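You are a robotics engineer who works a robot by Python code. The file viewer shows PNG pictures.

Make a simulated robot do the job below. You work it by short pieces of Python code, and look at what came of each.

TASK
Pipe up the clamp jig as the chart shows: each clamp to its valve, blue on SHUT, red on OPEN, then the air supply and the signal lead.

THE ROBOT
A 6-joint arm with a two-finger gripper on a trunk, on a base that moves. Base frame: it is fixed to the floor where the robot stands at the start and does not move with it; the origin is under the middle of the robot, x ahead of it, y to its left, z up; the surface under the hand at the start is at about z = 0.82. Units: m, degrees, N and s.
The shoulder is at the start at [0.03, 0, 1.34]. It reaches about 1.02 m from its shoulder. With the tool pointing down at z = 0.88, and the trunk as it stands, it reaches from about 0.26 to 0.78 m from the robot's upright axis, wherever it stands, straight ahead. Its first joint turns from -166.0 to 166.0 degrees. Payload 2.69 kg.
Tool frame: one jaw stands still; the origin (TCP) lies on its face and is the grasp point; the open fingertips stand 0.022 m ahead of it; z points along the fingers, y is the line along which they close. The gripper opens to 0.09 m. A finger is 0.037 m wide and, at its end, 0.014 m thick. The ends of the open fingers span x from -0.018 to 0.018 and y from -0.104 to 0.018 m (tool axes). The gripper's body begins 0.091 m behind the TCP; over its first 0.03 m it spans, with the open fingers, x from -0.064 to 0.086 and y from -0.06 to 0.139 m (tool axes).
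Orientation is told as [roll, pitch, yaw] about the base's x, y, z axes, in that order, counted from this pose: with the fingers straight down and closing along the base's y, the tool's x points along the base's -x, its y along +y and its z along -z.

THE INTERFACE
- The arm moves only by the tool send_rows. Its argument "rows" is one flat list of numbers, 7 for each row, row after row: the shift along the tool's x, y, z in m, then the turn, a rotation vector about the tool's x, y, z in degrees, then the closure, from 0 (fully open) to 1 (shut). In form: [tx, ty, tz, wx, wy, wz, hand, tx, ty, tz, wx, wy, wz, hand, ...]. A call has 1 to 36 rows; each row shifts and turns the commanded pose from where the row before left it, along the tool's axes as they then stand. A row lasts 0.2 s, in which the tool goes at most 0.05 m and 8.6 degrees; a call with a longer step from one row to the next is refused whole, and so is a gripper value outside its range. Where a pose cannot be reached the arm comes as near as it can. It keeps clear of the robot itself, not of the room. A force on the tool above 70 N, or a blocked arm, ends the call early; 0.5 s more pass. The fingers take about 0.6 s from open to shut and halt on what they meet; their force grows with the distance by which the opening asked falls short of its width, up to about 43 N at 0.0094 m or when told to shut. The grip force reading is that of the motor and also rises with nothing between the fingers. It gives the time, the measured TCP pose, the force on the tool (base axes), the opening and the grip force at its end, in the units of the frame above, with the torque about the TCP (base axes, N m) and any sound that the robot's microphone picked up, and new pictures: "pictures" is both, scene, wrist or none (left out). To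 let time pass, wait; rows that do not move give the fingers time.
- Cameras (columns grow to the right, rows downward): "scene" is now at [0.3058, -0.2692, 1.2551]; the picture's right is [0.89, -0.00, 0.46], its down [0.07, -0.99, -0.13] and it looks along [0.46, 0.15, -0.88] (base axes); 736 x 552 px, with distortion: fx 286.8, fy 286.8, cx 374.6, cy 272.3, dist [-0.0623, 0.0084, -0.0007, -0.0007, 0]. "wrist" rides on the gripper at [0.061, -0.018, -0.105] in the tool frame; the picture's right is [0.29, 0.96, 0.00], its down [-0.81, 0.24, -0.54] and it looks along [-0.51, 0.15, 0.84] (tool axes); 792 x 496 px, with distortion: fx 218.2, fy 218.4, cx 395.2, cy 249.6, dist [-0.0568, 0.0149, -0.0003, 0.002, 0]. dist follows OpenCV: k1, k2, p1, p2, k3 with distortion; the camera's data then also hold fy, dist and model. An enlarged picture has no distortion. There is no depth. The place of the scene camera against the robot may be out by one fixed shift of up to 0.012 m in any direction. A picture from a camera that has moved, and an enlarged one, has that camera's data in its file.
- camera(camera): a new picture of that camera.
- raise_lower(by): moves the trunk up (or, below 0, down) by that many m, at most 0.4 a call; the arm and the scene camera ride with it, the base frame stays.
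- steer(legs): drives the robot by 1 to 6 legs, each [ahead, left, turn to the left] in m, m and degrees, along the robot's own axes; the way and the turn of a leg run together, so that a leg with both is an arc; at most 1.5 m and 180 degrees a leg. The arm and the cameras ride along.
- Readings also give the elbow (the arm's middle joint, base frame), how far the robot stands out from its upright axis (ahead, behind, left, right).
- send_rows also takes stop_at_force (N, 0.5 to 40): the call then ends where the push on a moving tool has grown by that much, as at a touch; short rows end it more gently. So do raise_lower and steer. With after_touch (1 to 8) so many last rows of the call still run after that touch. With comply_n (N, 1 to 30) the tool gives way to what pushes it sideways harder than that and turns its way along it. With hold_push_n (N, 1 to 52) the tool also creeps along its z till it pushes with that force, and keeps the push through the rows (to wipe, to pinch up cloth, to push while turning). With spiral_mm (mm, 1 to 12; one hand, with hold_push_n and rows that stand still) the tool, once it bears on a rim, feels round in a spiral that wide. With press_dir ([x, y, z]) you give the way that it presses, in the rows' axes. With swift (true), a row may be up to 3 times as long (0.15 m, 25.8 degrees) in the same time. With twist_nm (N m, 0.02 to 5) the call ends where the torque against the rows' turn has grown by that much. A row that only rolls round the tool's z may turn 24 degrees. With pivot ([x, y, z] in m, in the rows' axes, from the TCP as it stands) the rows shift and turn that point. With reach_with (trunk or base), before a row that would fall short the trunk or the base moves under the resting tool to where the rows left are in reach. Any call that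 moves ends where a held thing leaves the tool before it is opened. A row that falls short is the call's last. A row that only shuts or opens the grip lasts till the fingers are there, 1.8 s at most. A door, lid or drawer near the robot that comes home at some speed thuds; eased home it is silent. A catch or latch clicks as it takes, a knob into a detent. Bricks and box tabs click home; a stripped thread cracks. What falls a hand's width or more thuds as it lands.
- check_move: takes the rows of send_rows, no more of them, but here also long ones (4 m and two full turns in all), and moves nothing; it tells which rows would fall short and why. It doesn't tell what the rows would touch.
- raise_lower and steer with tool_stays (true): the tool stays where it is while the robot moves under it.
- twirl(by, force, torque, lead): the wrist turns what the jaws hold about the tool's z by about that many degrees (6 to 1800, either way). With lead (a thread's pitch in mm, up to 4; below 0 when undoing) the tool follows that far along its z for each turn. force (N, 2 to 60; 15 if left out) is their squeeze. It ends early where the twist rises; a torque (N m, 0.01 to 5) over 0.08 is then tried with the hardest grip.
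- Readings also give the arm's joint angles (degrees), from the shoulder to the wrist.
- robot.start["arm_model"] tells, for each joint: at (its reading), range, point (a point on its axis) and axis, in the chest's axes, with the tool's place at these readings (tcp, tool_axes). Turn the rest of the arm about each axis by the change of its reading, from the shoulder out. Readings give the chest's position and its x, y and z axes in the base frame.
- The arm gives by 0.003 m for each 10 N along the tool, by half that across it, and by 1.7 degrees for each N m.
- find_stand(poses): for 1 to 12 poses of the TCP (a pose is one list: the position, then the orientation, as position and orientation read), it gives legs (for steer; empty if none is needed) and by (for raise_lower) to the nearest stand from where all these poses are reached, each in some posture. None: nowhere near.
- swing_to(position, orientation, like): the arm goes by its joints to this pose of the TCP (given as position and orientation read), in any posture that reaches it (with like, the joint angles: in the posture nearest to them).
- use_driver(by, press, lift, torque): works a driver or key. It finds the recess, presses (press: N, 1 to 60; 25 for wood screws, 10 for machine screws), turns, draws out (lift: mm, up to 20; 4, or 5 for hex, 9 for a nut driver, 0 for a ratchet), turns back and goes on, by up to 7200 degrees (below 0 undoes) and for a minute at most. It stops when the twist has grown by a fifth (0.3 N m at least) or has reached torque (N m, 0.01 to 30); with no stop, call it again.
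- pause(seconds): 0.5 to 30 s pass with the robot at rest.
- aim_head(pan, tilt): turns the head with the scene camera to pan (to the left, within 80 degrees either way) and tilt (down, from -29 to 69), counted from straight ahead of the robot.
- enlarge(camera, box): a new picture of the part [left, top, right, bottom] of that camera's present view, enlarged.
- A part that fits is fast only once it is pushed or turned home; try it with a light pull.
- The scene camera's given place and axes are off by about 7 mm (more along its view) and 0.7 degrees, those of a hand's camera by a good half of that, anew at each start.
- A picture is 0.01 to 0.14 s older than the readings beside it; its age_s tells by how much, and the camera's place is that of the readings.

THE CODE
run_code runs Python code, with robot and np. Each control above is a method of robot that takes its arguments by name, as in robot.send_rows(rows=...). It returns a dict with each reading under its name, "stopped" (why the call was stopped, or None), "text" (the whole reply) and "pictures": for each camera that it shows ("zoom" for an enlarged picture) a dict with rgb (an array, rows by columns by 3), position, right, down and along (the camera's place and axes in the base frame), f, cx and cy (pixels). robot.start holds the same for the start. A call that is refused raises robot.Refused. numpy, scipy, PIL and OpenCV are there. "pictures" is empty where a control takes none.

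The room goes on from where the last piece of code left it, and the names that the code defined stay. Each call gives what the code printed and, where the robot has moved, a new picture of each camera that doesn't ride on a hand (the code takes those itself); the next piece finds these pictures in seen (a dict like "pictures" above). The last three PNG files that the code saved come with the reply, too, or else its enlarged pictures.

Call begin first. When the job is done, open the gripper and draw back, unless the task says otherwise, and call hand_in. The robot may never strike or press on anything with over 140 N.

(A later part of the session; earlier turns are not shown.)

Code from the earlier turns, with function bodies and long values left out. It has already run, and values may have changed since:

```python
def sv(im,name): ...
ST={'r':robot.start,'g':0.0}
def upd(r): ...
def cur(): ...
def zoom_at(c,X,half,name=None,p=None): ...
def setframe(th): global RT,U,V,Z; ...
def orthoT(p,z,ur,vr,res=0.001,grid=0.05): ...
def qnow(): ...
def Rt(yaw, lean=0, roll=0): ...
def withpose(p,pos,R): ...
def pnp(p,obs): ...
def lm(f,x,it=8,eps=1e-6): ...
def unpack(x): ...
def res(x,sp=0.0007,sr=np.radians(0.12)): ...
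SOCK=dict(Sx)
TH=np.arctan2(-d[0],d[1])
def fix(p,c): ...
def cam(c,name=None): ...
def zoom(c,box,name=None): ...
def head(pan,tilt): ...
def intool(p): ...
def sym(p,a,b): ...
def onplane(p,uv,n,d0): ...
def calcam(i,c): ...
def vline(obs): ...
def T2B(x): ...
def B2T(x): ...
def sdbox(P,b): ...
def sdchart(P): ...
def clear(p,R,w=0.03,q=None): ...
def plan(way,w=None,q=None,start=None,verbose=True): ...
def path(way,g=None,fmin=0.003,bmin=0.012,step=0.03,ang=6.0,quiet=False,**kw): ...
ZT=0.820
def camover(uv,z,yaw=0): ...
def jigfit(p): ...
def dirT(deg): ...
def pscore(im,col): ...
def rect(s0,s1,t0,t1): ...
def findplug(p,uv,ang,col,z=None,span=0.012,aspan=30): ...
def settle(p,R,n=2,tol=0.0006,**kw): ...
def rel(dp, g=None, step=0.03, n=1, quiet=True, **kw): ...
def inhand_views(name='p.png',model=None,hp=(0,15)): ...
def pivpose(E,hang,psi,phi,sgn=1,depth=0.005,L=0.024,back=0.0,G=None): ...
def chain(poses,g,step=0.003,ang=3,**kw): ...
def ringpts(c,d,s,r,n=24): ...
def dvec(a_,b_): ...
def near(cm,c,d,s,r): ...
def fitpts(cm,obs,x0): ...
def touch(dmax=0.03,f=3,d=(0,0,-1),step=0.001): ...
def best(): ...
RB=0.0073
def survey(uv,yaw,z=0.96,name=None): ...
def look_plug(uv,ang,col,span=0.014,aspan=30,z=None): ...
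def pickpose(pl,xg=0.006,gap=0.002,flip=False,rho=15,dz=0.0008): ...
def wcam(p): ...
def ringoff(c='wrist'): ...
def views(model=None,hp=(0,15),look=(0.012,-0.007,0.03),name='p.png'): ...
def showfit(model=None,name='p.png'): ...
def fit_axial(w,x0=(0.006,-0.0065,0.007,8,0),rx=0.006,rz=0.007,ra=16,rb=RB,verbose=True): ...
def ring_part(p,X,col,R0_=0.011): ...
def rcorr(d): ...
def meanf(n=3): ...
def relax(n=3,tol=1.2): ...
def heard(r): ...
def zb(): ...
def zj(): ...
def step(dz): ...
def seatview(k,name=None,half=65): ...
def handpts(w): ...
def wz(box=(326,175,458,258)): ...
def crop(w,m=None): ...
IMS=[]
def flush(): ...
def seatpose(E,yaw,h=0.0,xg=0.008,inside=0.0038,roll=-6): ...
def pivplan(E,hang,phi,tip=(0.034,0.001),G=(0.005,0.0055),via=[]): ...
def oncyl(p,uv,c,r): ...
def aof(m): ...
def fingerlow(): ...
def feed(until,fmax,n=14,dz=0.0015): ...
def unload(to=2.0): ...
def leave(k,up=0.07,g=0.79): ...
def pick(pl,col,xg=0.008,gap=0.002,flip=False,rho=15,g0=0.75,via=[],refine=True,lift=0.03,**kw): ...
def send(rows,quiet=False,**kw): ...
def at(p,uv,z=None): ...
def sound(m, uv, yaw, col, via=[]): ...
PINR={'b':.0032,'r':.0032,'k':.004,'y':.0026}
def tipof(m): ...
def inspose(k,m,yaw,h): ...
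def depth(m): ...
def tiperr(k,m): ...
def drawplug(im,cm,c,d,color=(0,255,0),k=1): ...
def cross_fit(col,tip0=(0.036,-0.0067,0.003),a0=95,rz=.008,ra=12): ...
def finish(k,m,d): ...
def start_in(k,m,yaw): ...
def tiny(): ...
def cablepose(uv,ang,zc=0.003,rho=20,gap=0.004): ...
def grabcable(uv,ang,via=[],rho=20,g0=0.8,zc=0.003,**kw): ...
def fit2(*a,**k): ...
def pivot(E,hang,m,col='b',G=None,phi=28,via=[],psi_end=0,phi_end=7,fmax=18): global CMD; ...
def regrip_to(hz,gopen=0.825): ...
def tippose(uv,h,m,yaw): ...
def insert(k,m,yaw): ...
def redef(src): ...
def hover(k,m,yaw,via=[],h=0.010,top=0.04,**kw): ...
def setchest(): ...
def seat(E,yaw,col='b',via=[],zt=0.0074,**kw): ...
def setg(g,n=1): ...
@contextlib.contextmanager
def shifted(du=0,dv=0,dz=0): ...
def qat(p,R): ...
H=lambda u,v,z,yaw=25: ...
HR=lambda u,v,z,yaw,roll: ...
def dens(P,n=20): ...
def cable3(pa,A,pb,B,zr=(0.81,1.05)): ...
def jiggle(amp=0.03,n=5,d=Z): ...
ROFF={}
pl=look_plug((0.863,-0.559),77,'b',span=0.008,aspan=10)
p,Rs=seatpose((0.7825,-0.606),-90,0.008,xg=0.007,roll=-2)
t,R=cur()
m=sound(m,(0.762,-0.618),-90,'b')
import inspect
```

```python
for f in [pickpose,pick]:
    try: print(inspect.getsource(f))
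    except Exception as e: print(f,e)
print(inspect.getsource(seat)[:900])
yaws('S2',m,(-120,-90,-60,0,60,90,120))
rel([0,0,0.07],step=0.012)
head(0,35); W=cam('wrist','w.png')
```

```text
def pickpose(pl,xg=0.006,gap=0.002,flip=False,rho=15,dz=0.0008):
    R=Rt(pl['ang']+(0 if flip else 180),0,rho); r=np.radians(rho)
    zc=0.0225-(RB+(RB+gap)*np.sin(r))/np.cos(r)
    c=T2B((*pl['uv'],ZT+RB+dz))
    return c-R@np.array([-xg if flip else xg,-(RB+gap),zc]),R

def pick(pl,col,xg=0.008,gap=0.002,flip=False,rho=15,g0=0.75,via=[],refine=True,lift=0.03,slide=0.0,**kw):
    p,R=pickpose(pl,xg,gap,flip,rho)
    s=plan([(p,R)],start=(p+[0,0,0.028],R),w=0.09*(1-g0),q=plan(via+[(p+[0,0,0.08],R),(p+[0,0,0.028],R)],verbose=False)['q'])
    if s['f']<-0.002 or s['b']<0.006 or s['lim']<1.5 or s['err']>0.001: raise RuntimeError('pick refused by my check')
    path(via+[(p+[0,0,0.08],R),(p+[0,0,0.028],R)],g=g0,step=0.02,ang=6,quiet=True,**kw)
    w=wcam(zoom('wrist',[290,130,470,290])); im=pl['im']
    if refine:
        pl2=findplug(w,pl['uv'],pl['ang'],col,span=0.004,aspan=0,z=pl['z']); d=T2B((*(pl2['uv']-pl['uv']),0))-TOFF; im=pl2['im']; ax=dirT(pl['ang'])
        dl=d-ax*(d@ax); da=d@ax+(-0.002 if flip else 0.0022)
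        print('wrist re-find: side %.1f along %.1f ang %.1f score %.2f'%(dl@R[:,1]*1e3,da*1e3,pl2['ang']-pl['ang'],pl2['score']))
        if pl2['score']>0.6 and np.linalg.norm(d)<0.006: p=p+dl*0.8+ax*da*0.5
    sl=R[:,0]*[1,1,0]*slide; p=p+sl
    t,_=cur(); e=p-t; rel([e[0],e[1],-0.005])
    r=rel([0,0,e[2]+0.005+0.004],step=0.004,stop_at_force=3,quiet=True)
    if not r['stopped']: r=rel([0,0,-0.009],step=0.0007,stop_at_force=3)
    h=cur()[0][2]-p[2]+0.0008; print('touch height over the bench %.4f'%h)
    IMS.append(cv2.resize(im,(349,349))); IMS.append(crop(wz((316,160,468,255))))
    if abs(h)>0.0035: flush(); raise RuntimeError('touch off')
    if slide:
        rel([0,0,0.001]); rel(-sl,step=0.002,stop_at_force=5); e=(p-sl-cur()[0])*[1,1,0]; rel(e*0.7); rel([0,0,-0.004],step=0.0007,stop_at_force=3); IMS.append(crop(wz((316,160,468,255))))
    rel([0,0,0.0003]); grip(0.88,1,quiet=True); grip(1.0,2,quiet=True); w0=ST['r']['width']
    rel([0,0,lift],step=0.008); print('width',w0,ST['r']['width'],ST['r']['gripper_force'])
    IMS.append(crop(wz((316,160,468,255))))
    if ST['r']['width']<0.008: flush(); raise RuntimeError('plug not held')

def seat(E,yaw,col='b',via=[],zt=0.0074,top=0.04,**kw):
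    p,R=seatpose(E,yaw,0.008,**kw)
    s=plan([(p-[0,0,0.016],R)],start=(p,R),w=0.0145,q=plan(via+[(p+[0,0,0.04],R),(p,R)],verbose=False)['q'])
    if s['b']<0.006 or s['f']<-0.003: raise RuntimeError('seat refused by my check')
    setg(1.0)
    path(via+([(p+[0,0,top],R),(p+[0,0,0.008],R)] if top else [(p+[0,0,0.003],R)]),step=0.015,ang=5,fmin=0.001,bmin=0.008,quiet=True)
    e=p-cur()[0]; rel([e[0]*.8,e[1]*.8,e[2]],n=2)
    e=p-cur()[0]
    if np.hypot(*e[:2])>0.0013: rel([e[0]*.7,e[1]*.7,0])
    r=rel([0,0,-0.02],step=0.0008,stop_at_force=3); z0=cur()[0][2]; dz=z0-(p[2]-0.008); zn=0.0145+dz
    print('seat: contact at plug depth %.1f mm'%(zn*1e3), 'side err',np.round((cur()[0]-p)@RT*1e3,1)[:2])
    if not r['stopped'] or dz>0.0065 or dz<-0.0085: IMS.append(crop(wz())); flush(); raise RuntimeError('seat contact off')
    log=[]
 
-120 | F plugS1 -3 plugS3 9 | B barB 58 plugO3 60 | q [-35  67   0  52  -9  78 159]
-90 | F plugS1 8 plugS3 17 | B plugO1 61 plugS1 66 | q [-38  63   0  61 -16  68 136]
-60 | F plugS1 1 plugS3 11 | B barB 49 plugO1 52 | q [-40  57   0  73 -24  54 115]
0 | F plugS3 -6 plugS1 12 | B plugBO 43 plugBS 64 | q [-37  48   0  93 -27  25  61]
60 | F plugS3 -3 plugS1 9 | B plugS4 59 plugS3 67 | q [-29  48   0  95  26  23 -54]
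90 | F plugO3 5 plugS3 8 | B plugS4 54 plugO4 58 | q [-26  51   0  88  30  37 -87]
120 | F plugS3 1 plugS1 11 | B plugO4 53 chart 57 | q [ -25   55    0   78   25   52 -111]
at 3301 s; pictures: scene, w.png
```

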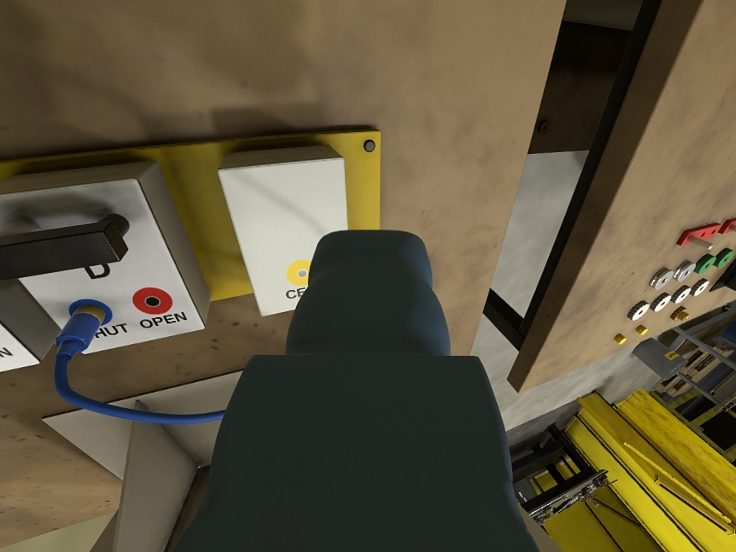

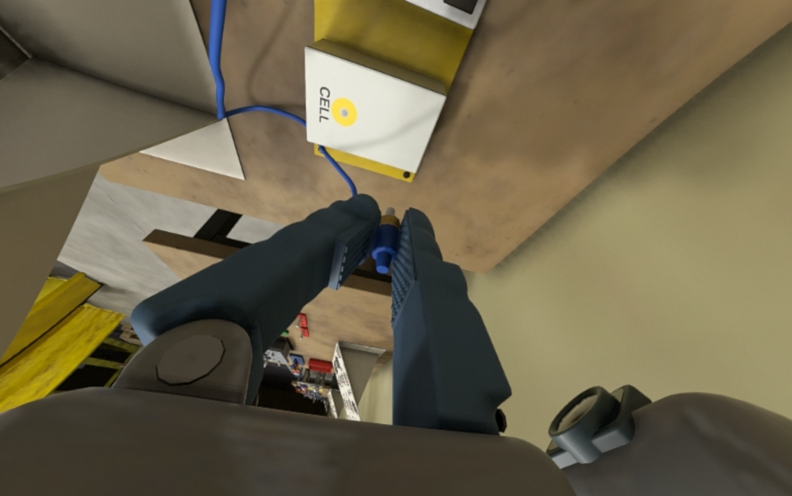

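```python
path([H(0.76,-0.62,1.10,-90),H(0.70,-0.56,1.15,-90),H(0.68,-0.45,1.14,-90)],step=0.015)
head(0,45); W=cam('wrist','w.png'); print(ST['r']['width'],ST['r']['force'])
```

```text
plan: fingers {'barD': 0.103, 'CELLb': 0.107} body {'wall': 0.106, 'chart': 0.156} lim 50 q5 53 jump 4 err 0.0000 [-7 21  0 96  0 62 98]
clock: 3306.4 | position: [0.5641, -0.5868, 1.1382] | orientation: [-0.1, -0.1, -102.5] | force: [-0.9, 0.4, -0.4] | wrist_torque: [0.0, 0.04, 0.0] | width: 0.0132 | gripper_force: 43.1 | joint angles: [-7.9, 20.8, 0.0, 96.7, -0.2, 62.3, 98.3] | joints allow a turn about the tool's z of: [70.0, -270.0] | stops so far: 1, the hardest at 102 N
0.0132 [-0.6, -0.8, -0.1]
at 3308 s; pictures: scene, w.png
```

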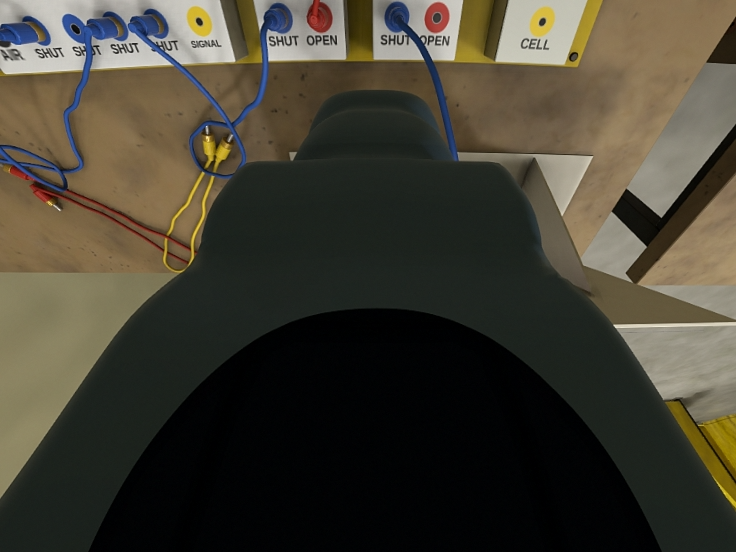

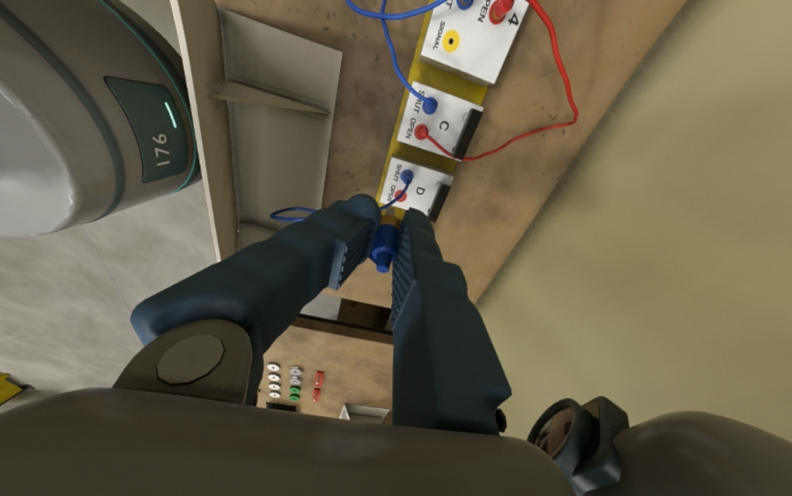

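```python
print(ST['r']['robot x, y, heading'],np.degrees(TH))
upd(robot.steer(legs=[[-0.002,0.18,0]])); setchest(); print(B2T(cur()[0]))
path([H(0.69,-0.22,1.06,-90)],step=0.015,quiet=True)
upd(robot.steer(legs=[[0,0.2,0]],tool_stays=True)); setchest(); print(B2T(cur()[0]))
head(0,35); W=cam('wrist','w.png')
```

```text
[0.002, -0.5401, -12.3] -12.715917758946652
base [ 0.113 -0.344] -12.1
[ 0.6767 -0.2634  1.1367]
base [ 0.115 -0.145] -12.5
[ 0.6908 -0.2194  1.0592]
at 3317 s; pictures: scene, w.png
```

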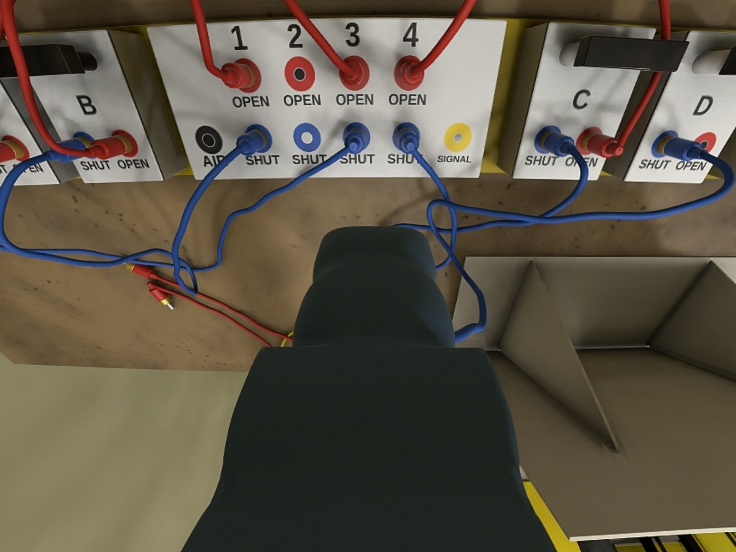

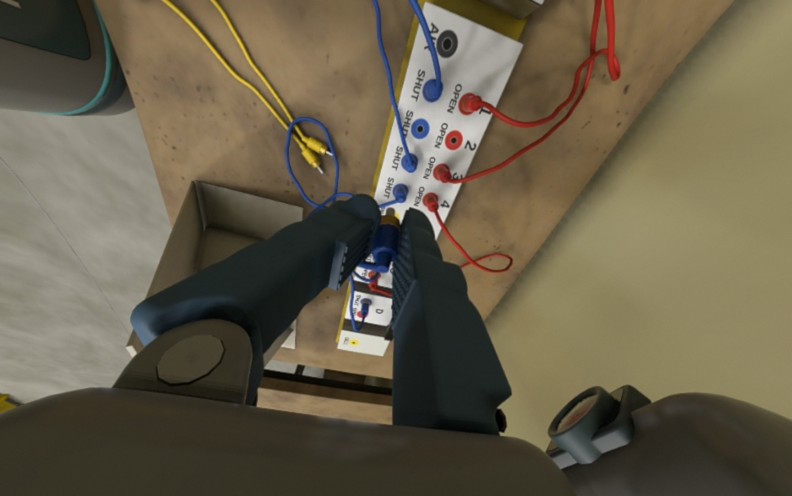

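```python
yaws('S2',m,(-100,-90,-80))
p,R=inspose('S2',m,-90,0.05)
path([(p+[0,0,0.06]-0.03*U,R),(p-0.02*U,R)],step=0.012)
head(0,25); W=cam('wrist','w.png')
```

```text
-100 | F plugS1 8 plugS3 14 | B plugO1 49 barB 65 | q [ -5  47   0  96 -27  45 126]
-90 | F plugS1 8 plugS3 17 | B plugO1 46 plugS1 66 | q [ -5  46   0  99 -30  40 120]
-80 | F plugS1 5 plugS3 19 | B plugO1 45 plugS1 63 | q [ -5  44   0 102 -33  36 113]
plan: fingers {'plugS1': 0.03, 'plugS3': 0.037} body {'plugO1': 0.104, 'plugS1': 0.111} lim 43 q5 44 jump 7 err 0.0000 [ -6  38   0 103 -28  44 117]
clock: 3319.9 | position: [0.6394, -0.3075, 0.9567] | orientation: [0.7, -19.1, -102.7] | force: [-0.7, 0.6, -0.2] | wrist_torque: [-0.02, 0.0, -0.03] | width: 0.0132 | gripper_force: 43.4 | joint angles: [-5.9, 37.1, 0.0, 104.0, -28.2, 43.8, 117.4] | joints allow a turn about the tool's z of: [50.0, -290.0] | stops so far: 1, the hardest at 102 N
at 3321 s; pictures: scene, w.png
```

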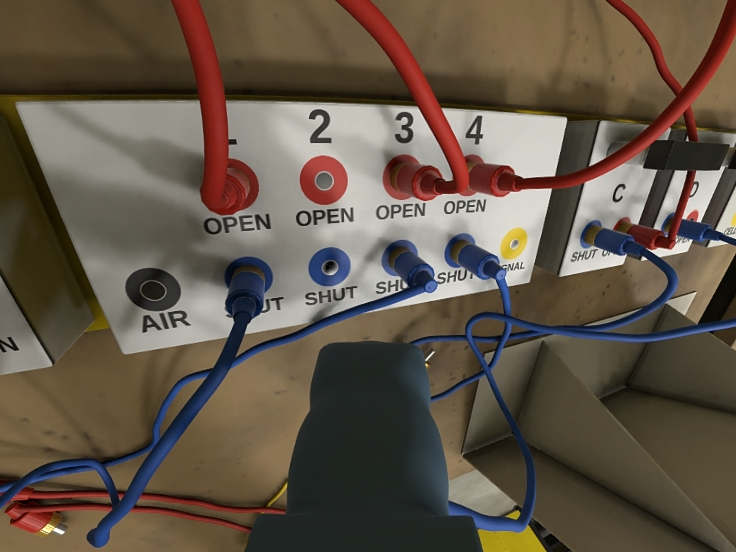

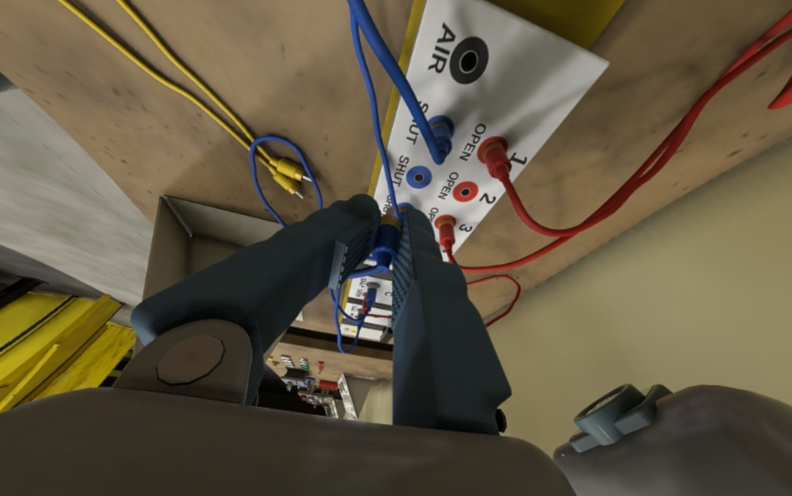

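```python
m,e=hover('S2',m,-90,top=0.03); print(m,e,ST['r']['force']); flush()
S=cam('scene','s.png')
```

```text
plan: fingers {'Vb': 0.003, 'plugS1': 0.009} body {'plugO1': 0.048, 'plugS1': 0.069} lim 48 q5 41 jump 1 err 0.0001 [ -5  45   0  99 -30  41 119]
in hand: middle [-1.9 -6.3 10. ] a 19.1 b -0.2 tip [ 6.6 -6.4 34.5] score 0.81
to socket (u,v,z) mm [ -1.5   0.7 -10.6] r 11.1 n 37
(array([-0.0019, -0.0063,  0.01  ]), array([ 0.3277, -0.0029,  0.9448])) [-0.0013  0.001  -0.0106] [0.2, 0.0, -0.7]
at 3322 s; pictures: scene, p.png, s.png
```

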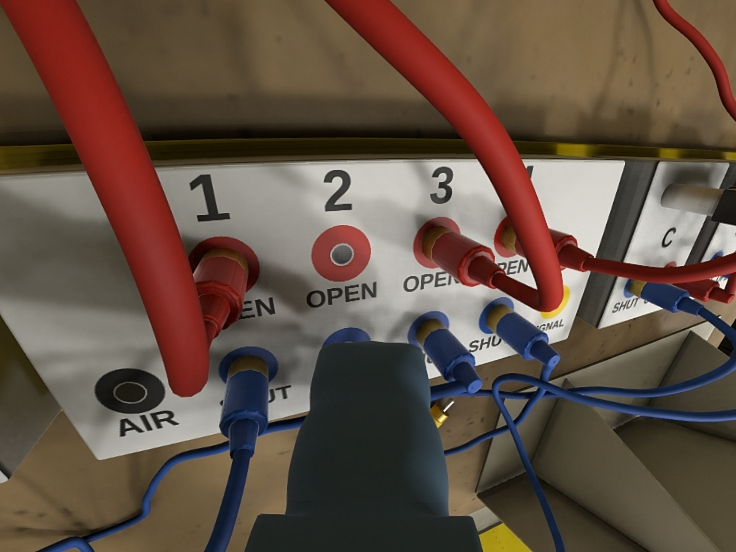

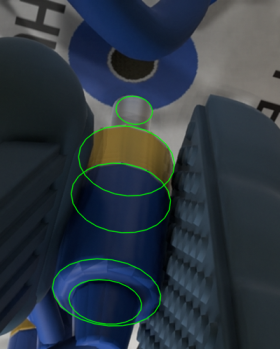

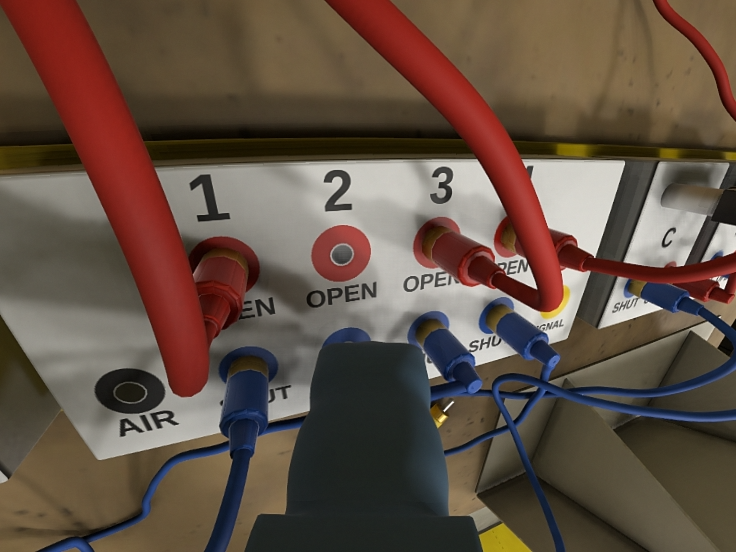

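```python
insert('S2',m,-90); flush()
```

```text
to socket (u,v,z) mm [-0.1  0.3 -6.3] r 11.0 n 29
to socket (u,v,z) mm [-1.   0.1 -3.8] (last ring)
to socket (u,v,z) mm [ 0.5 -0.4 -4.6] (last ring)
37.4:-0(0) 35.6:0(0) 34.0:1(0) 33.9:3(1) 33.9:6(1) 33.9:11(2) 33.8:13(2) 33.8:18(2) []
depth 1.0 finger over box 8.0
Traceback (most recent call last):
  File "code269", line 1, in <module>
    insert('S2',m,-90); flush()
    ~~~~~~^^^^^^^^^^^^
RuntimeError: pin is not in
at 3333 s; pictures: scene, p.png
```

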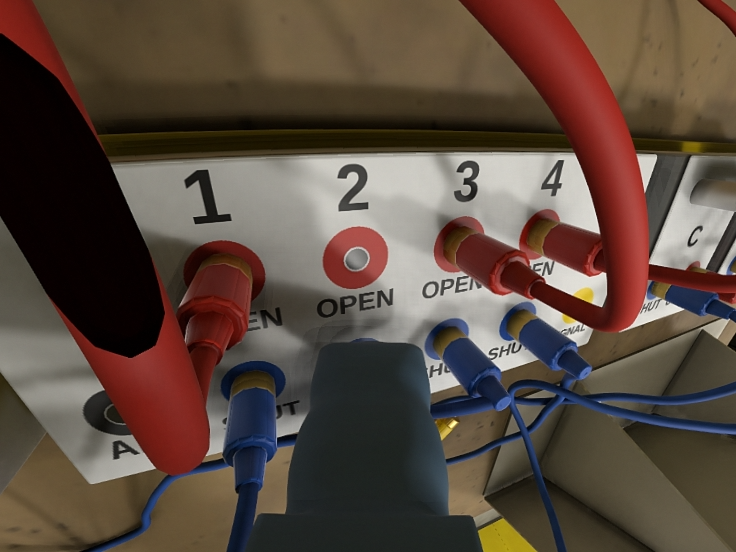

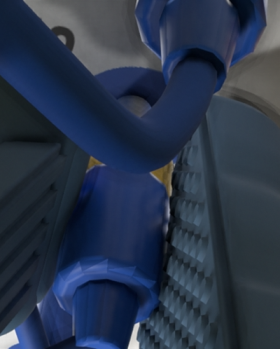

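```python
t0,R0_=cur(); print('tip',(t0+R0_@tipof(m)-SOCK['S2'])@RT*1e3, ST['r']['force'])
rel([0,0,0.015],step=0.004)
w=wz((326,185,458,268)); m2=fit2(w,tipof(m),aof(m),rx=.003,ra=6,rp=PINR['b']); IMS.append(crop(w,m2)); e=tiperr('S2',m2); flush()
t0,R0_=cur(); print('tip',(t0+R0_@tipof(m2)-SOCK['S2'])@RT*1e3)
```

```text
tip [-0.4338  2.1496 -0.9921] [-1.6, 0.3, 19.2]
in hand: middle [-2.1 -6.4  9.9] a 18.5 b -0.6 tip [ 6.2 -6.7 34.5] score 0.77
to socket (u,v,z) mm [ 0.5  1.1 -6. ] (last ring)
tip [-1.9285  0.3402  6.0288]
at 3334 s; pictures: scene, p.png
```

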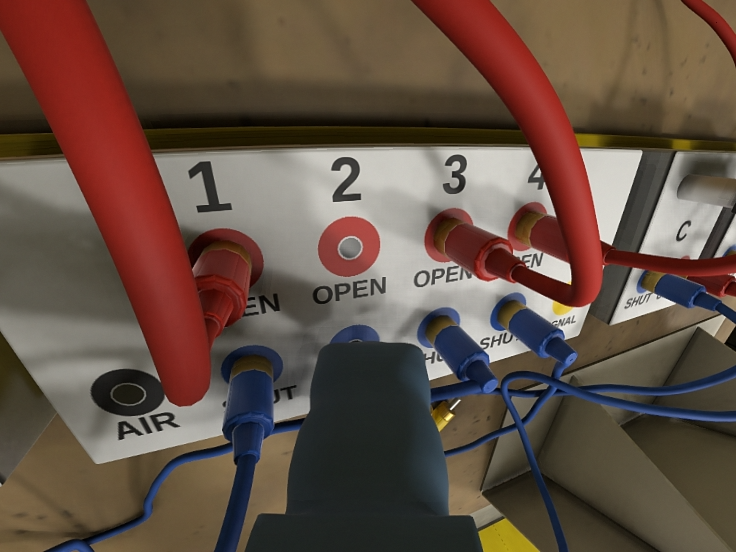

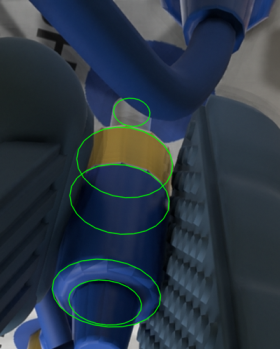

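```python
print(ROFF['S2']@RT*1e3,{k:np.round(v@RT*1e3,1)[:2] for k,v in ROFF.items()})
m=m2
for dz in (0.004,0.004,0.004):
    rel([0,0,dz],n=2); e=tiperr('S2',m); print(ROFF['S2']@RT*1e3); IMS.append(crop(wz((326,170,458,253))))
flush()
```

```text
[-1.4115  1.4246  0.    ] {'CO': array([ 0.1, -0.4]), 'O4': array([0.6, 0.4]), 'DS': array([-0.1, -0.7]), 'S2': array([-1.4,  1.4])}
to socket (u,v,z) mm [ 3.  -0.6 -9.9] r 11.0 n 34
[ 0.1963 -0.6337  0.    ]
to socket (u,v,z) mm [  2.5  -1.4 -13.4] r 11.1 n 41
[-0.1672 -1.2899  0.    ]
to socket (u,v,z) mm [  2.3  -1.3 -18.7] r 11.1 n 55
[0.5328 0.3879 0.    ]
at 3336 s; pictures: scene, p.png
```

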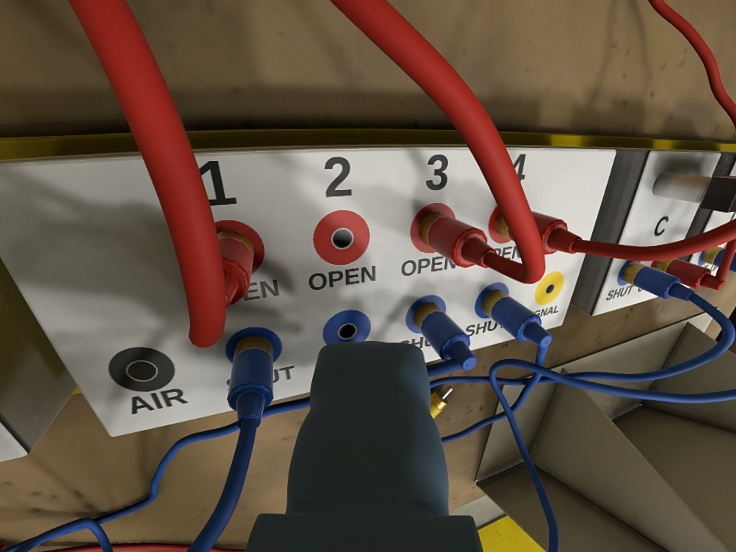

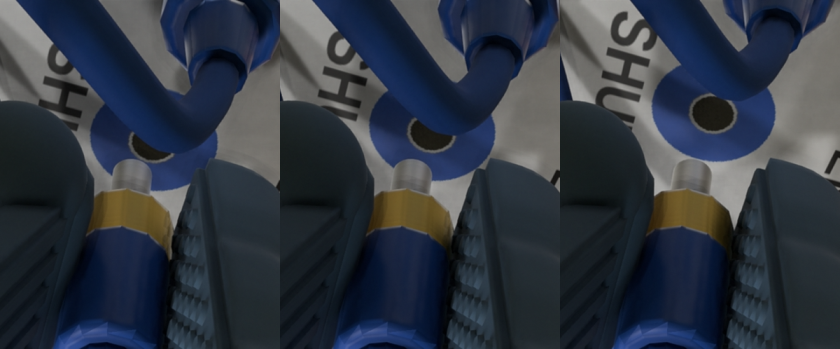

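```python
NMIN=22
redef(inspect.getsource(tiperr).replace("f[2]<22","f[2]<NMIN"))
NMIN=48
ROFF['S2']=(0.0005*U+0.0003*V)
insert('S2',m,-90); NMIN=22; flush()
```

```text
to socket (u,v,z) mm [ 1.6  1.9 -5.2] (last ring)
to socket (u,v,z) mm [-1.6 -0.9 -4.2] (last ring)
to socket (u,v,z) mm [ 1.5  0.8 -3.4] (last ring)
to socket (u,v,z) mm [-1.4  0.9 -2.6] (last ring)
37.0:-0(0) 35.1:-0(0) 34.4:-0(0) 34.1:1(1) 33.9:3(1) 33.0:8(3) 29.6:3(3) 28.4:3(3) 27.8:5(1) 27.4:6(1) 24.9:8(1) []
depth 9.8 finger over box -0.8
regrip at 32.1 0.0133
32.1:3(4) 32.1:7(1) 31.7:8(1) 30.4:11(2) 27.7:9(2) 28.5:9(2)* 26.7:10(1) 26.7:14(2) 26.6:18(1) 26.6:23(3) ['heard: snap']
26.6:23(1) []
finger over box 0.9
regrip at 29.5 0.0132
29.5:3(2) 29.4:5(1) 29.4:11(2) 29.4:13(2) 29.4:19(4) 29.4:20(2) []
finger over box 3.7
S2 snap
at 3393 s; pictures: scene, p.png
```

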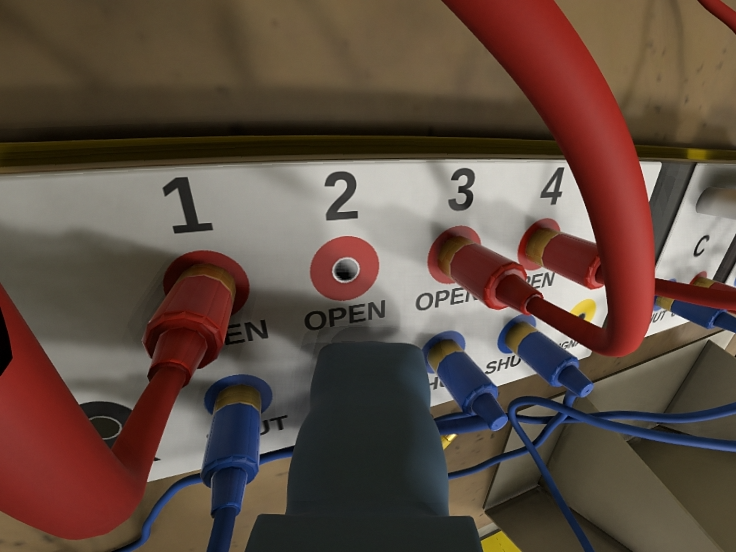

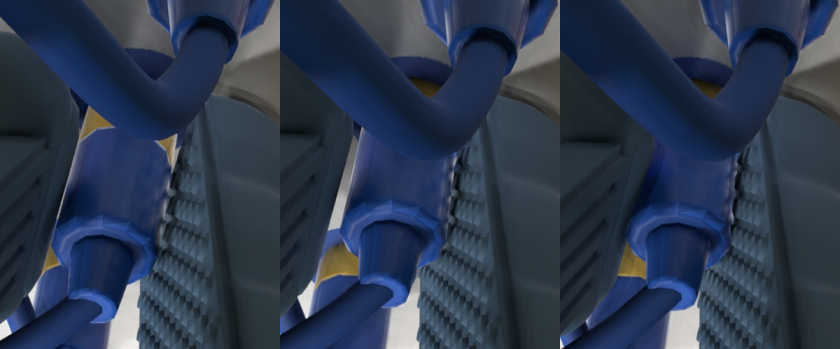

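```python
leave('S2',up=0.07); S=cam('scene','s.png'); rel([0,0,0.10],step=0.015); print(ST['r']['force'])
head(0,30); W=cam('wrist','w.png')
```

```text
force [0.0, 0.0, -0.3]
[0.6, 0.0, 0.0]
at 3399 s; pictures: scene, s.png, w.png
```

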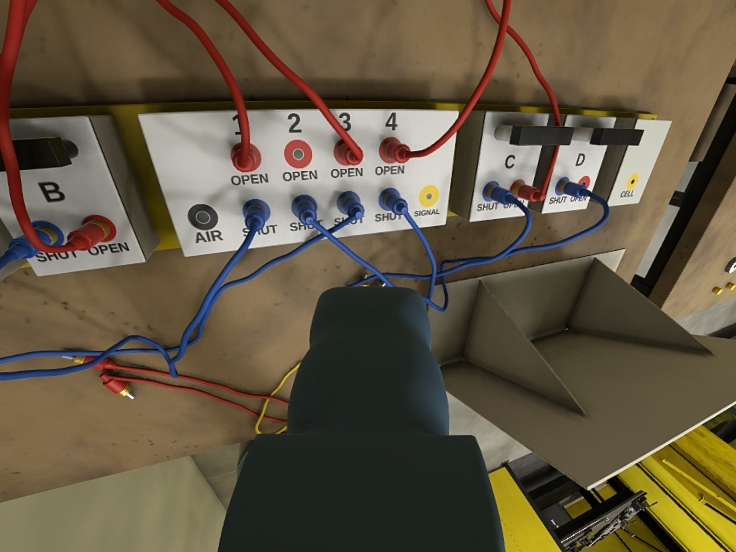

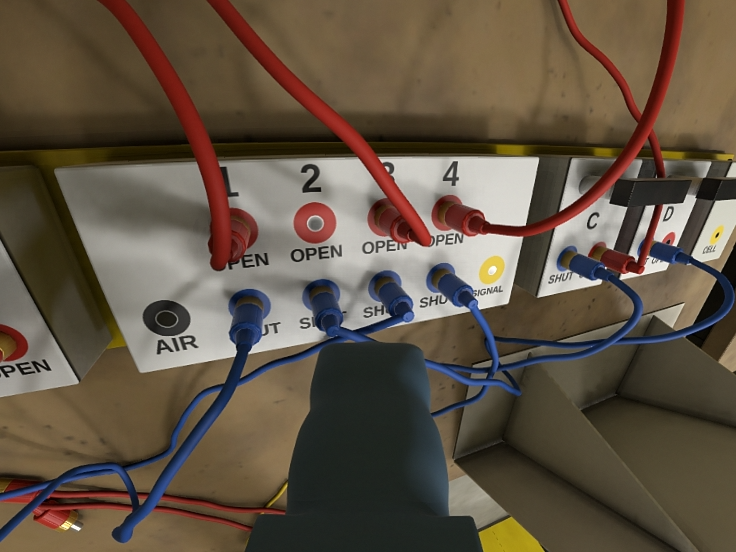

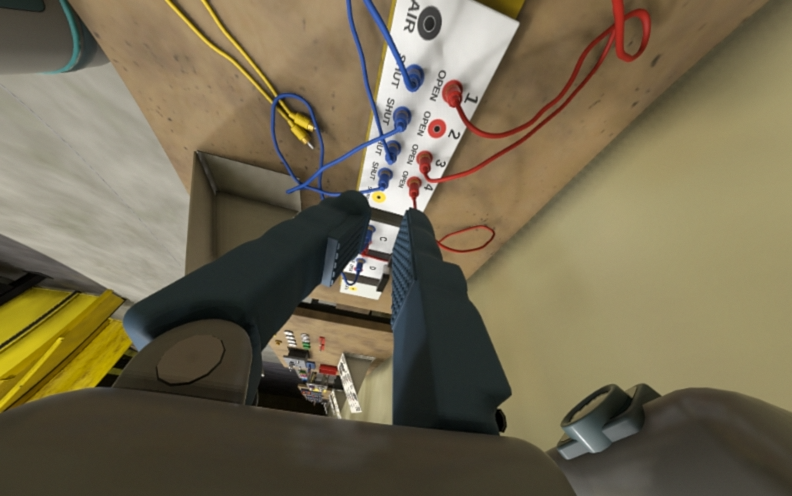

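```python
path([H(0.68,-0.16,1.16,-60),H(0.62,-0.1,1.16,0)],step=0.025,quiet=True)
upd(robot.steer(legs=[[-0.08,0.14,0]],tool_stays=True)); setchest()
p,R=camover((0.50,-0.04),1.10,0); path([(p,R)],quiet=True)
head(0,30); S=cam('scene'); print(B2T(S['position']))
sv(orthoT(S,ZT+0.004,(0.30,0.80),(-0.42,0.42)),'o.png')
```

```text
base [0.035 0.002] -12.6
[ 0.5052 -0.0987  1.1596]
at 3410 s; pictures: scene, o.png
```

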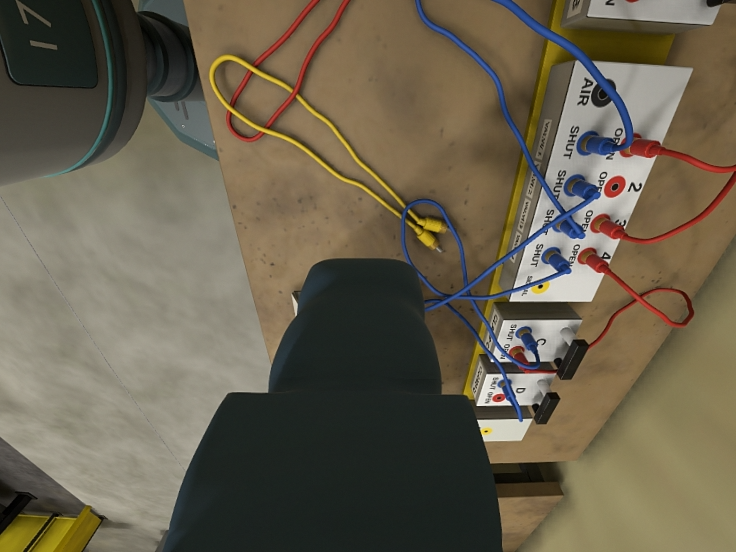

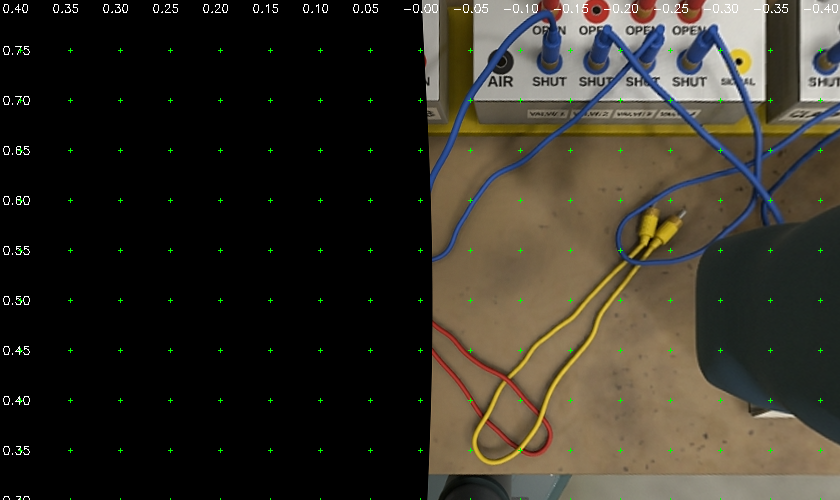

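```python
zoom_at('scene',T2B((0.38,-0.09,ZT)),80,'z.png',S)
p,R=camover((0.50,0.10),1.10,0); path([(p,R)],quiet=True)
head(0,15); S=cam('scene'); print(B2T(S['position']))
sv(orthoT(S,ZT+0.004,(0.30,0.80),(-0.25,0.42)),'o.png')
```

```text
[0.5044 0.0689 1.1501]
at 3413 s; pictures: scene, z.png, o.png
```

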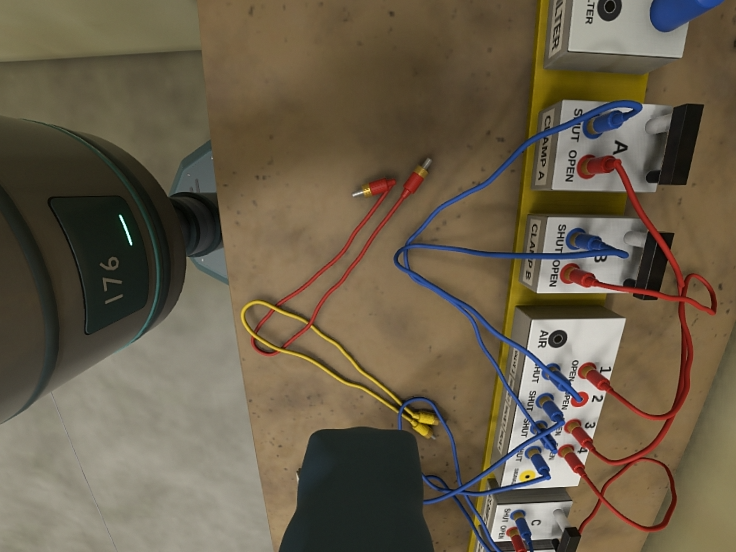

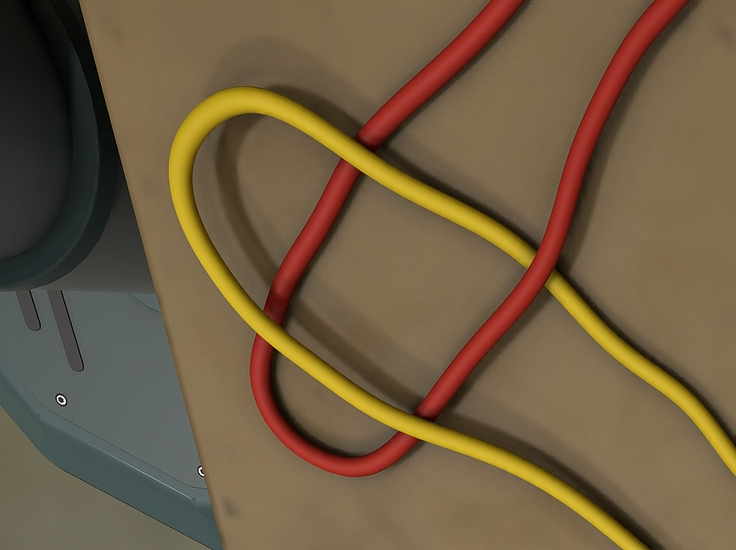

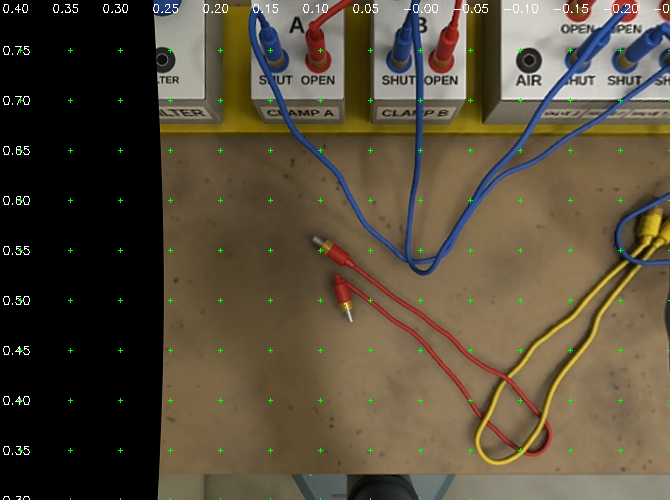

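```python
pl=look_plug((0.548,0.085),55,'r'); print({k:v for k,v in pl.items() if k!='im'}); sv(pl['im'],'p.png')
Zp=zoom_at('scene',T2B((0.53,0.085,ZT+RB)),62); sv(orthoT(Zp,ZT+RB,(0.47,0.59),(0.02,0.15),res=0.00025,grid=0.02),'o.png')
p,R=pickpose(pl,0.007,0.002,False,8)
s=plan([H(0.52,0.05,1.08,-60),(p+[0,0,0.12],R),(p+[0,0,0.03],R),(p,R)],w=0.0225)
```

```text
{'uv': array([0.548 , 0.0858]), 'ang': 54.77774172147069, 'score': np.float64(0.9539403319358826), 'z': 0.828}
plan: fingers {'table': 0.001, 'plate': 0.092} body {'Bb': 0.054, 'plugBS': 0.057} lim 13 q5 15 jump 7 err 0.0000 [-12  43   0 118 -23  15 159]
at 3413 s; pictures: p.png, o.png
```

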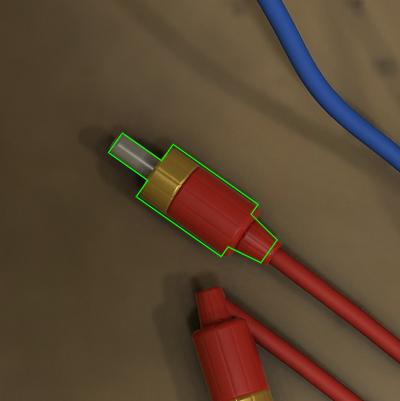

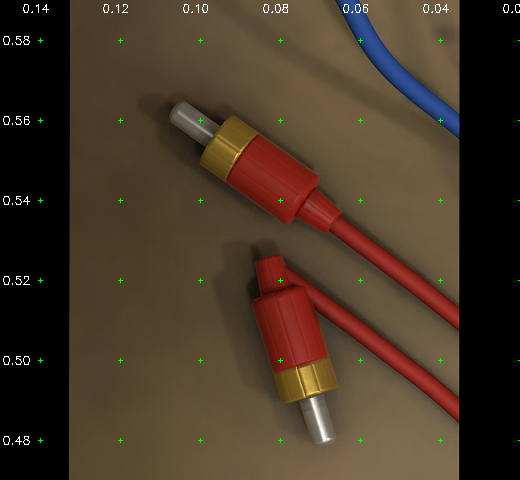

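```python
head(0,0)
pick(pl,'r',xg=0.007,rho=10,g0=0.75,via=[H(0.52,0.05,1.08,-60)],slide=0.02); flush(); print(qnow())
W=cam('wrist','w.png')
```

```text
plan: fingers {'table': 0.002, 'plate': 0.092} body {'plugBS': 0.045, 'Bb': 0.047} lim 2 q5 13 jump 3 err 0.0000 [-12  43   0 119 -33  13 170]
wrist re-find: side 0.6 along -1.6 ang -0.2 score 0.86
touch height over the bench -0.0004
width 0.0118 0.0118 38.8
[-12.5  38.7   0.  120.1 -27.9  16.  164.2]
at 3433 s; pictures: scene, p.png, w.png
```

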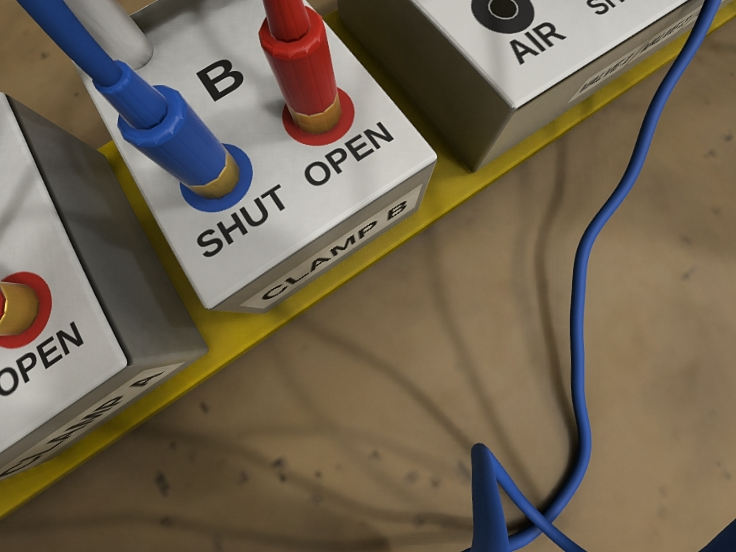

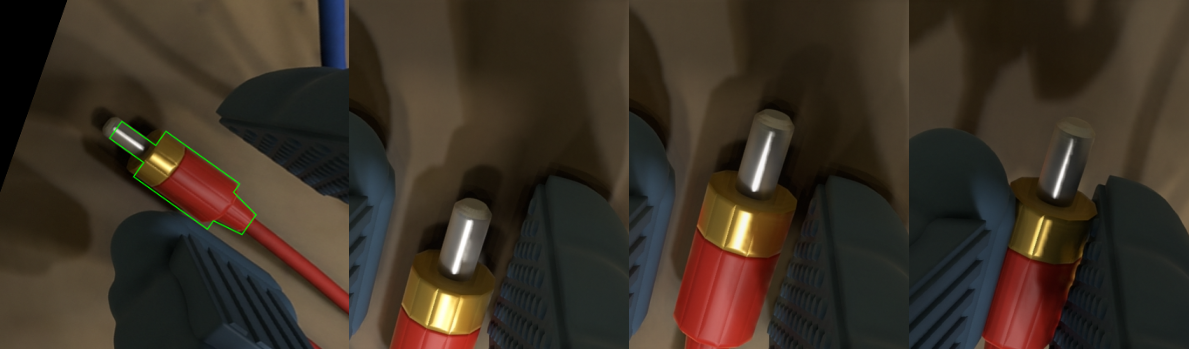

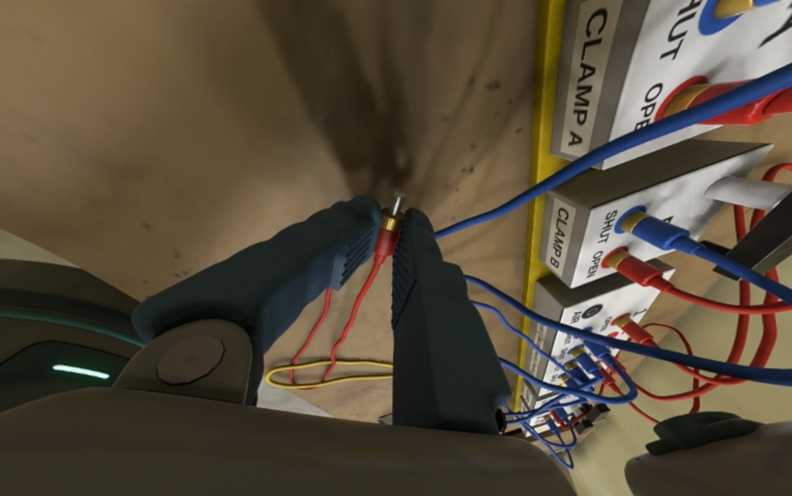

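```python
path([HR(0.54,0.07,0.98,-122,8),H(0.51,-0.02,1.08,-105),H(0.49,-0.10,1.18,-90)],step=0.015)
head(0,60); W=cam('wrist','w.png'); print(ST['r']['width'])
```

```text
plan: fingers {'table': 0.046, 'plate': 0.102} body {'plugBS': 0.07, 'plugBO': 0.072} lim 13 q5 17 jump 5 err 0.0000 [ 14   6   0 111   0  63  76]
clock: 3439.8 | position: [0.4569, -0.2056, 1.1783] | orientation: [-0.1, 0.2, -102.9] | force: [0.4, 0.6, -0.5] | wrist_torque: [0.03, -0.02, -0.01] | width: 0.0118 | gripper_force: 38.4 | joint angles: [13.3, 5.9, 0.0, 110.8, 0.2, 63.3, 76.8] | joints allow a turn about the tool's z of: [90.0, -250.0] | stops so far: 1, the hardest at 102 N
0.0118
at 3442 s; pictures: scene, w.png
```

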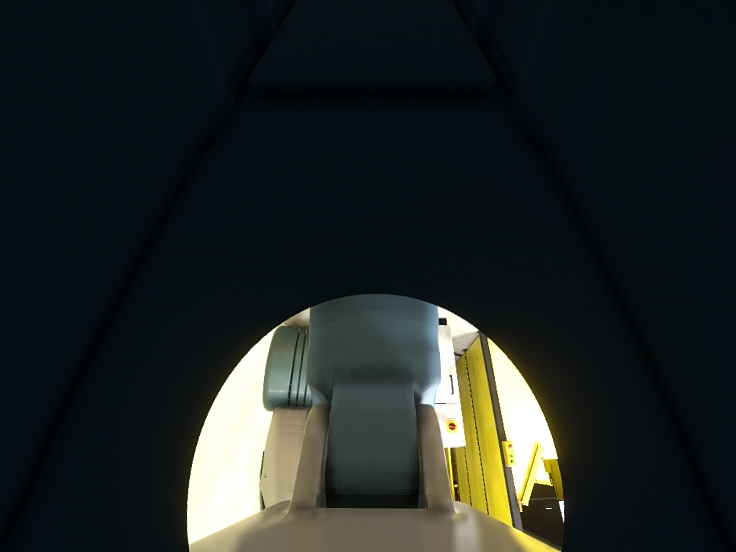

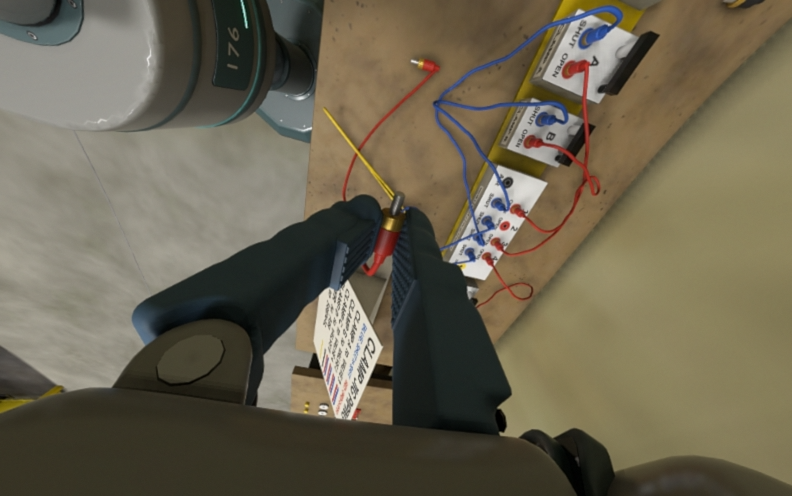

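```python
head(0,30)
path([H(0.53,-0.10,1.26,-90)],step=0.012,quiet=True); IMS.append(cam('wrist')['rgb'][:330,200:600])
upd(robot.raise_lower(by=0.08)); IMS.append(cam('wrist')['rgb'][:330,200:600])
upd(robot.raise_lower(by=0.06)); IMS.append(cam('wrist')['rgb'][:330,200:600]); print(B2T(cur()[0]),ST['r']['chest position'],ST['r']['width']); flush()
```

```text
[ 0.5281 -0.1007  1.3985] [0.0377, -0.0099, 1.2888] 0.0118
at 3448 s; pictures: scene, p.png
```

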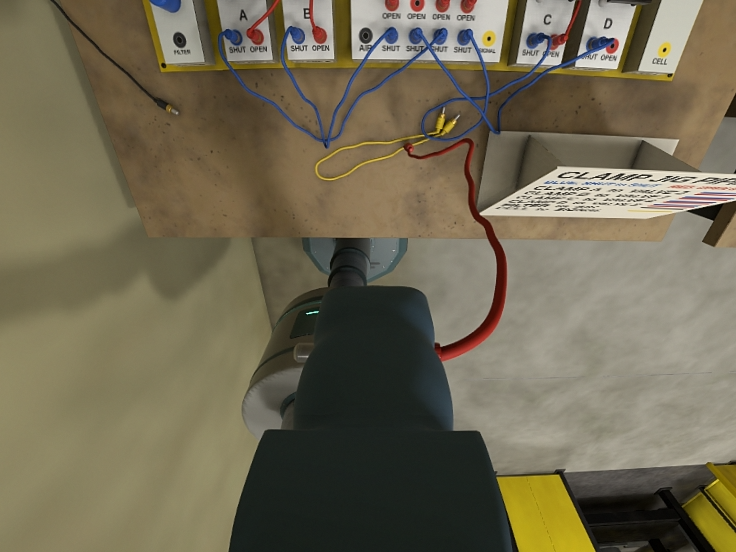

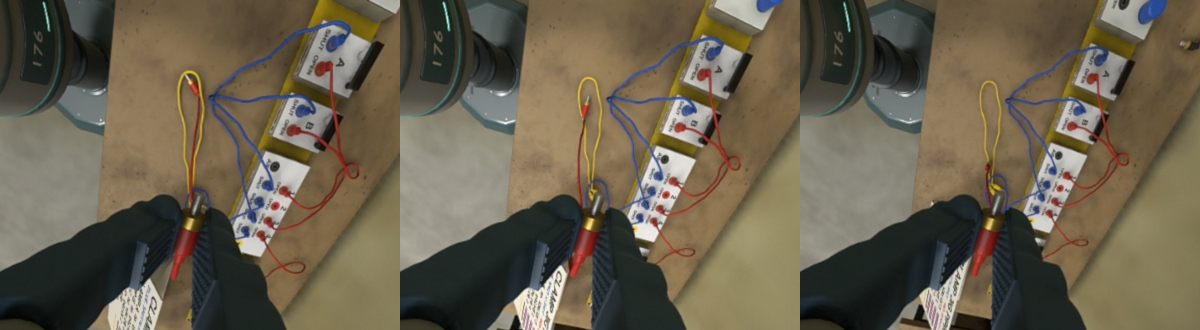

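```python
upd(robot.raise_lower(by=0.16)); print(B2T(cur()[0]),ST['r']['chest position'],ST['r']['text'][:200])
s=plan([HR(0.60,-0.10,1.62,-90,25),HR(0.70,-0.10,1.68,-90,50)])
S=cam('scene','s.png')
```

```text
[ 0.5293 -0.0998  1.5592] [0.0391, -0.0091, 1.4511] clock: 3454.8
position: [0.4943, -0.2139, 1.5592]
orientation: [0.2, -0.2, -102.4]
force: [-0.7, -0.3, -0.8]
wrist_torque: [0.02, -0.03, 0.0]
width: 0.0118
gripper_force: 38.4
joint angles: [12.0, 7.9
plan: fingers {'wall': 0.298, 'chart': 0.511} body {'wall': 0.312, 'lwall': 0.523} lim 41 q5 33 jump 3 err 0.0000 [13  6  0 92 18 33 66]
at 3455 s; pictures: scene, s.png
```

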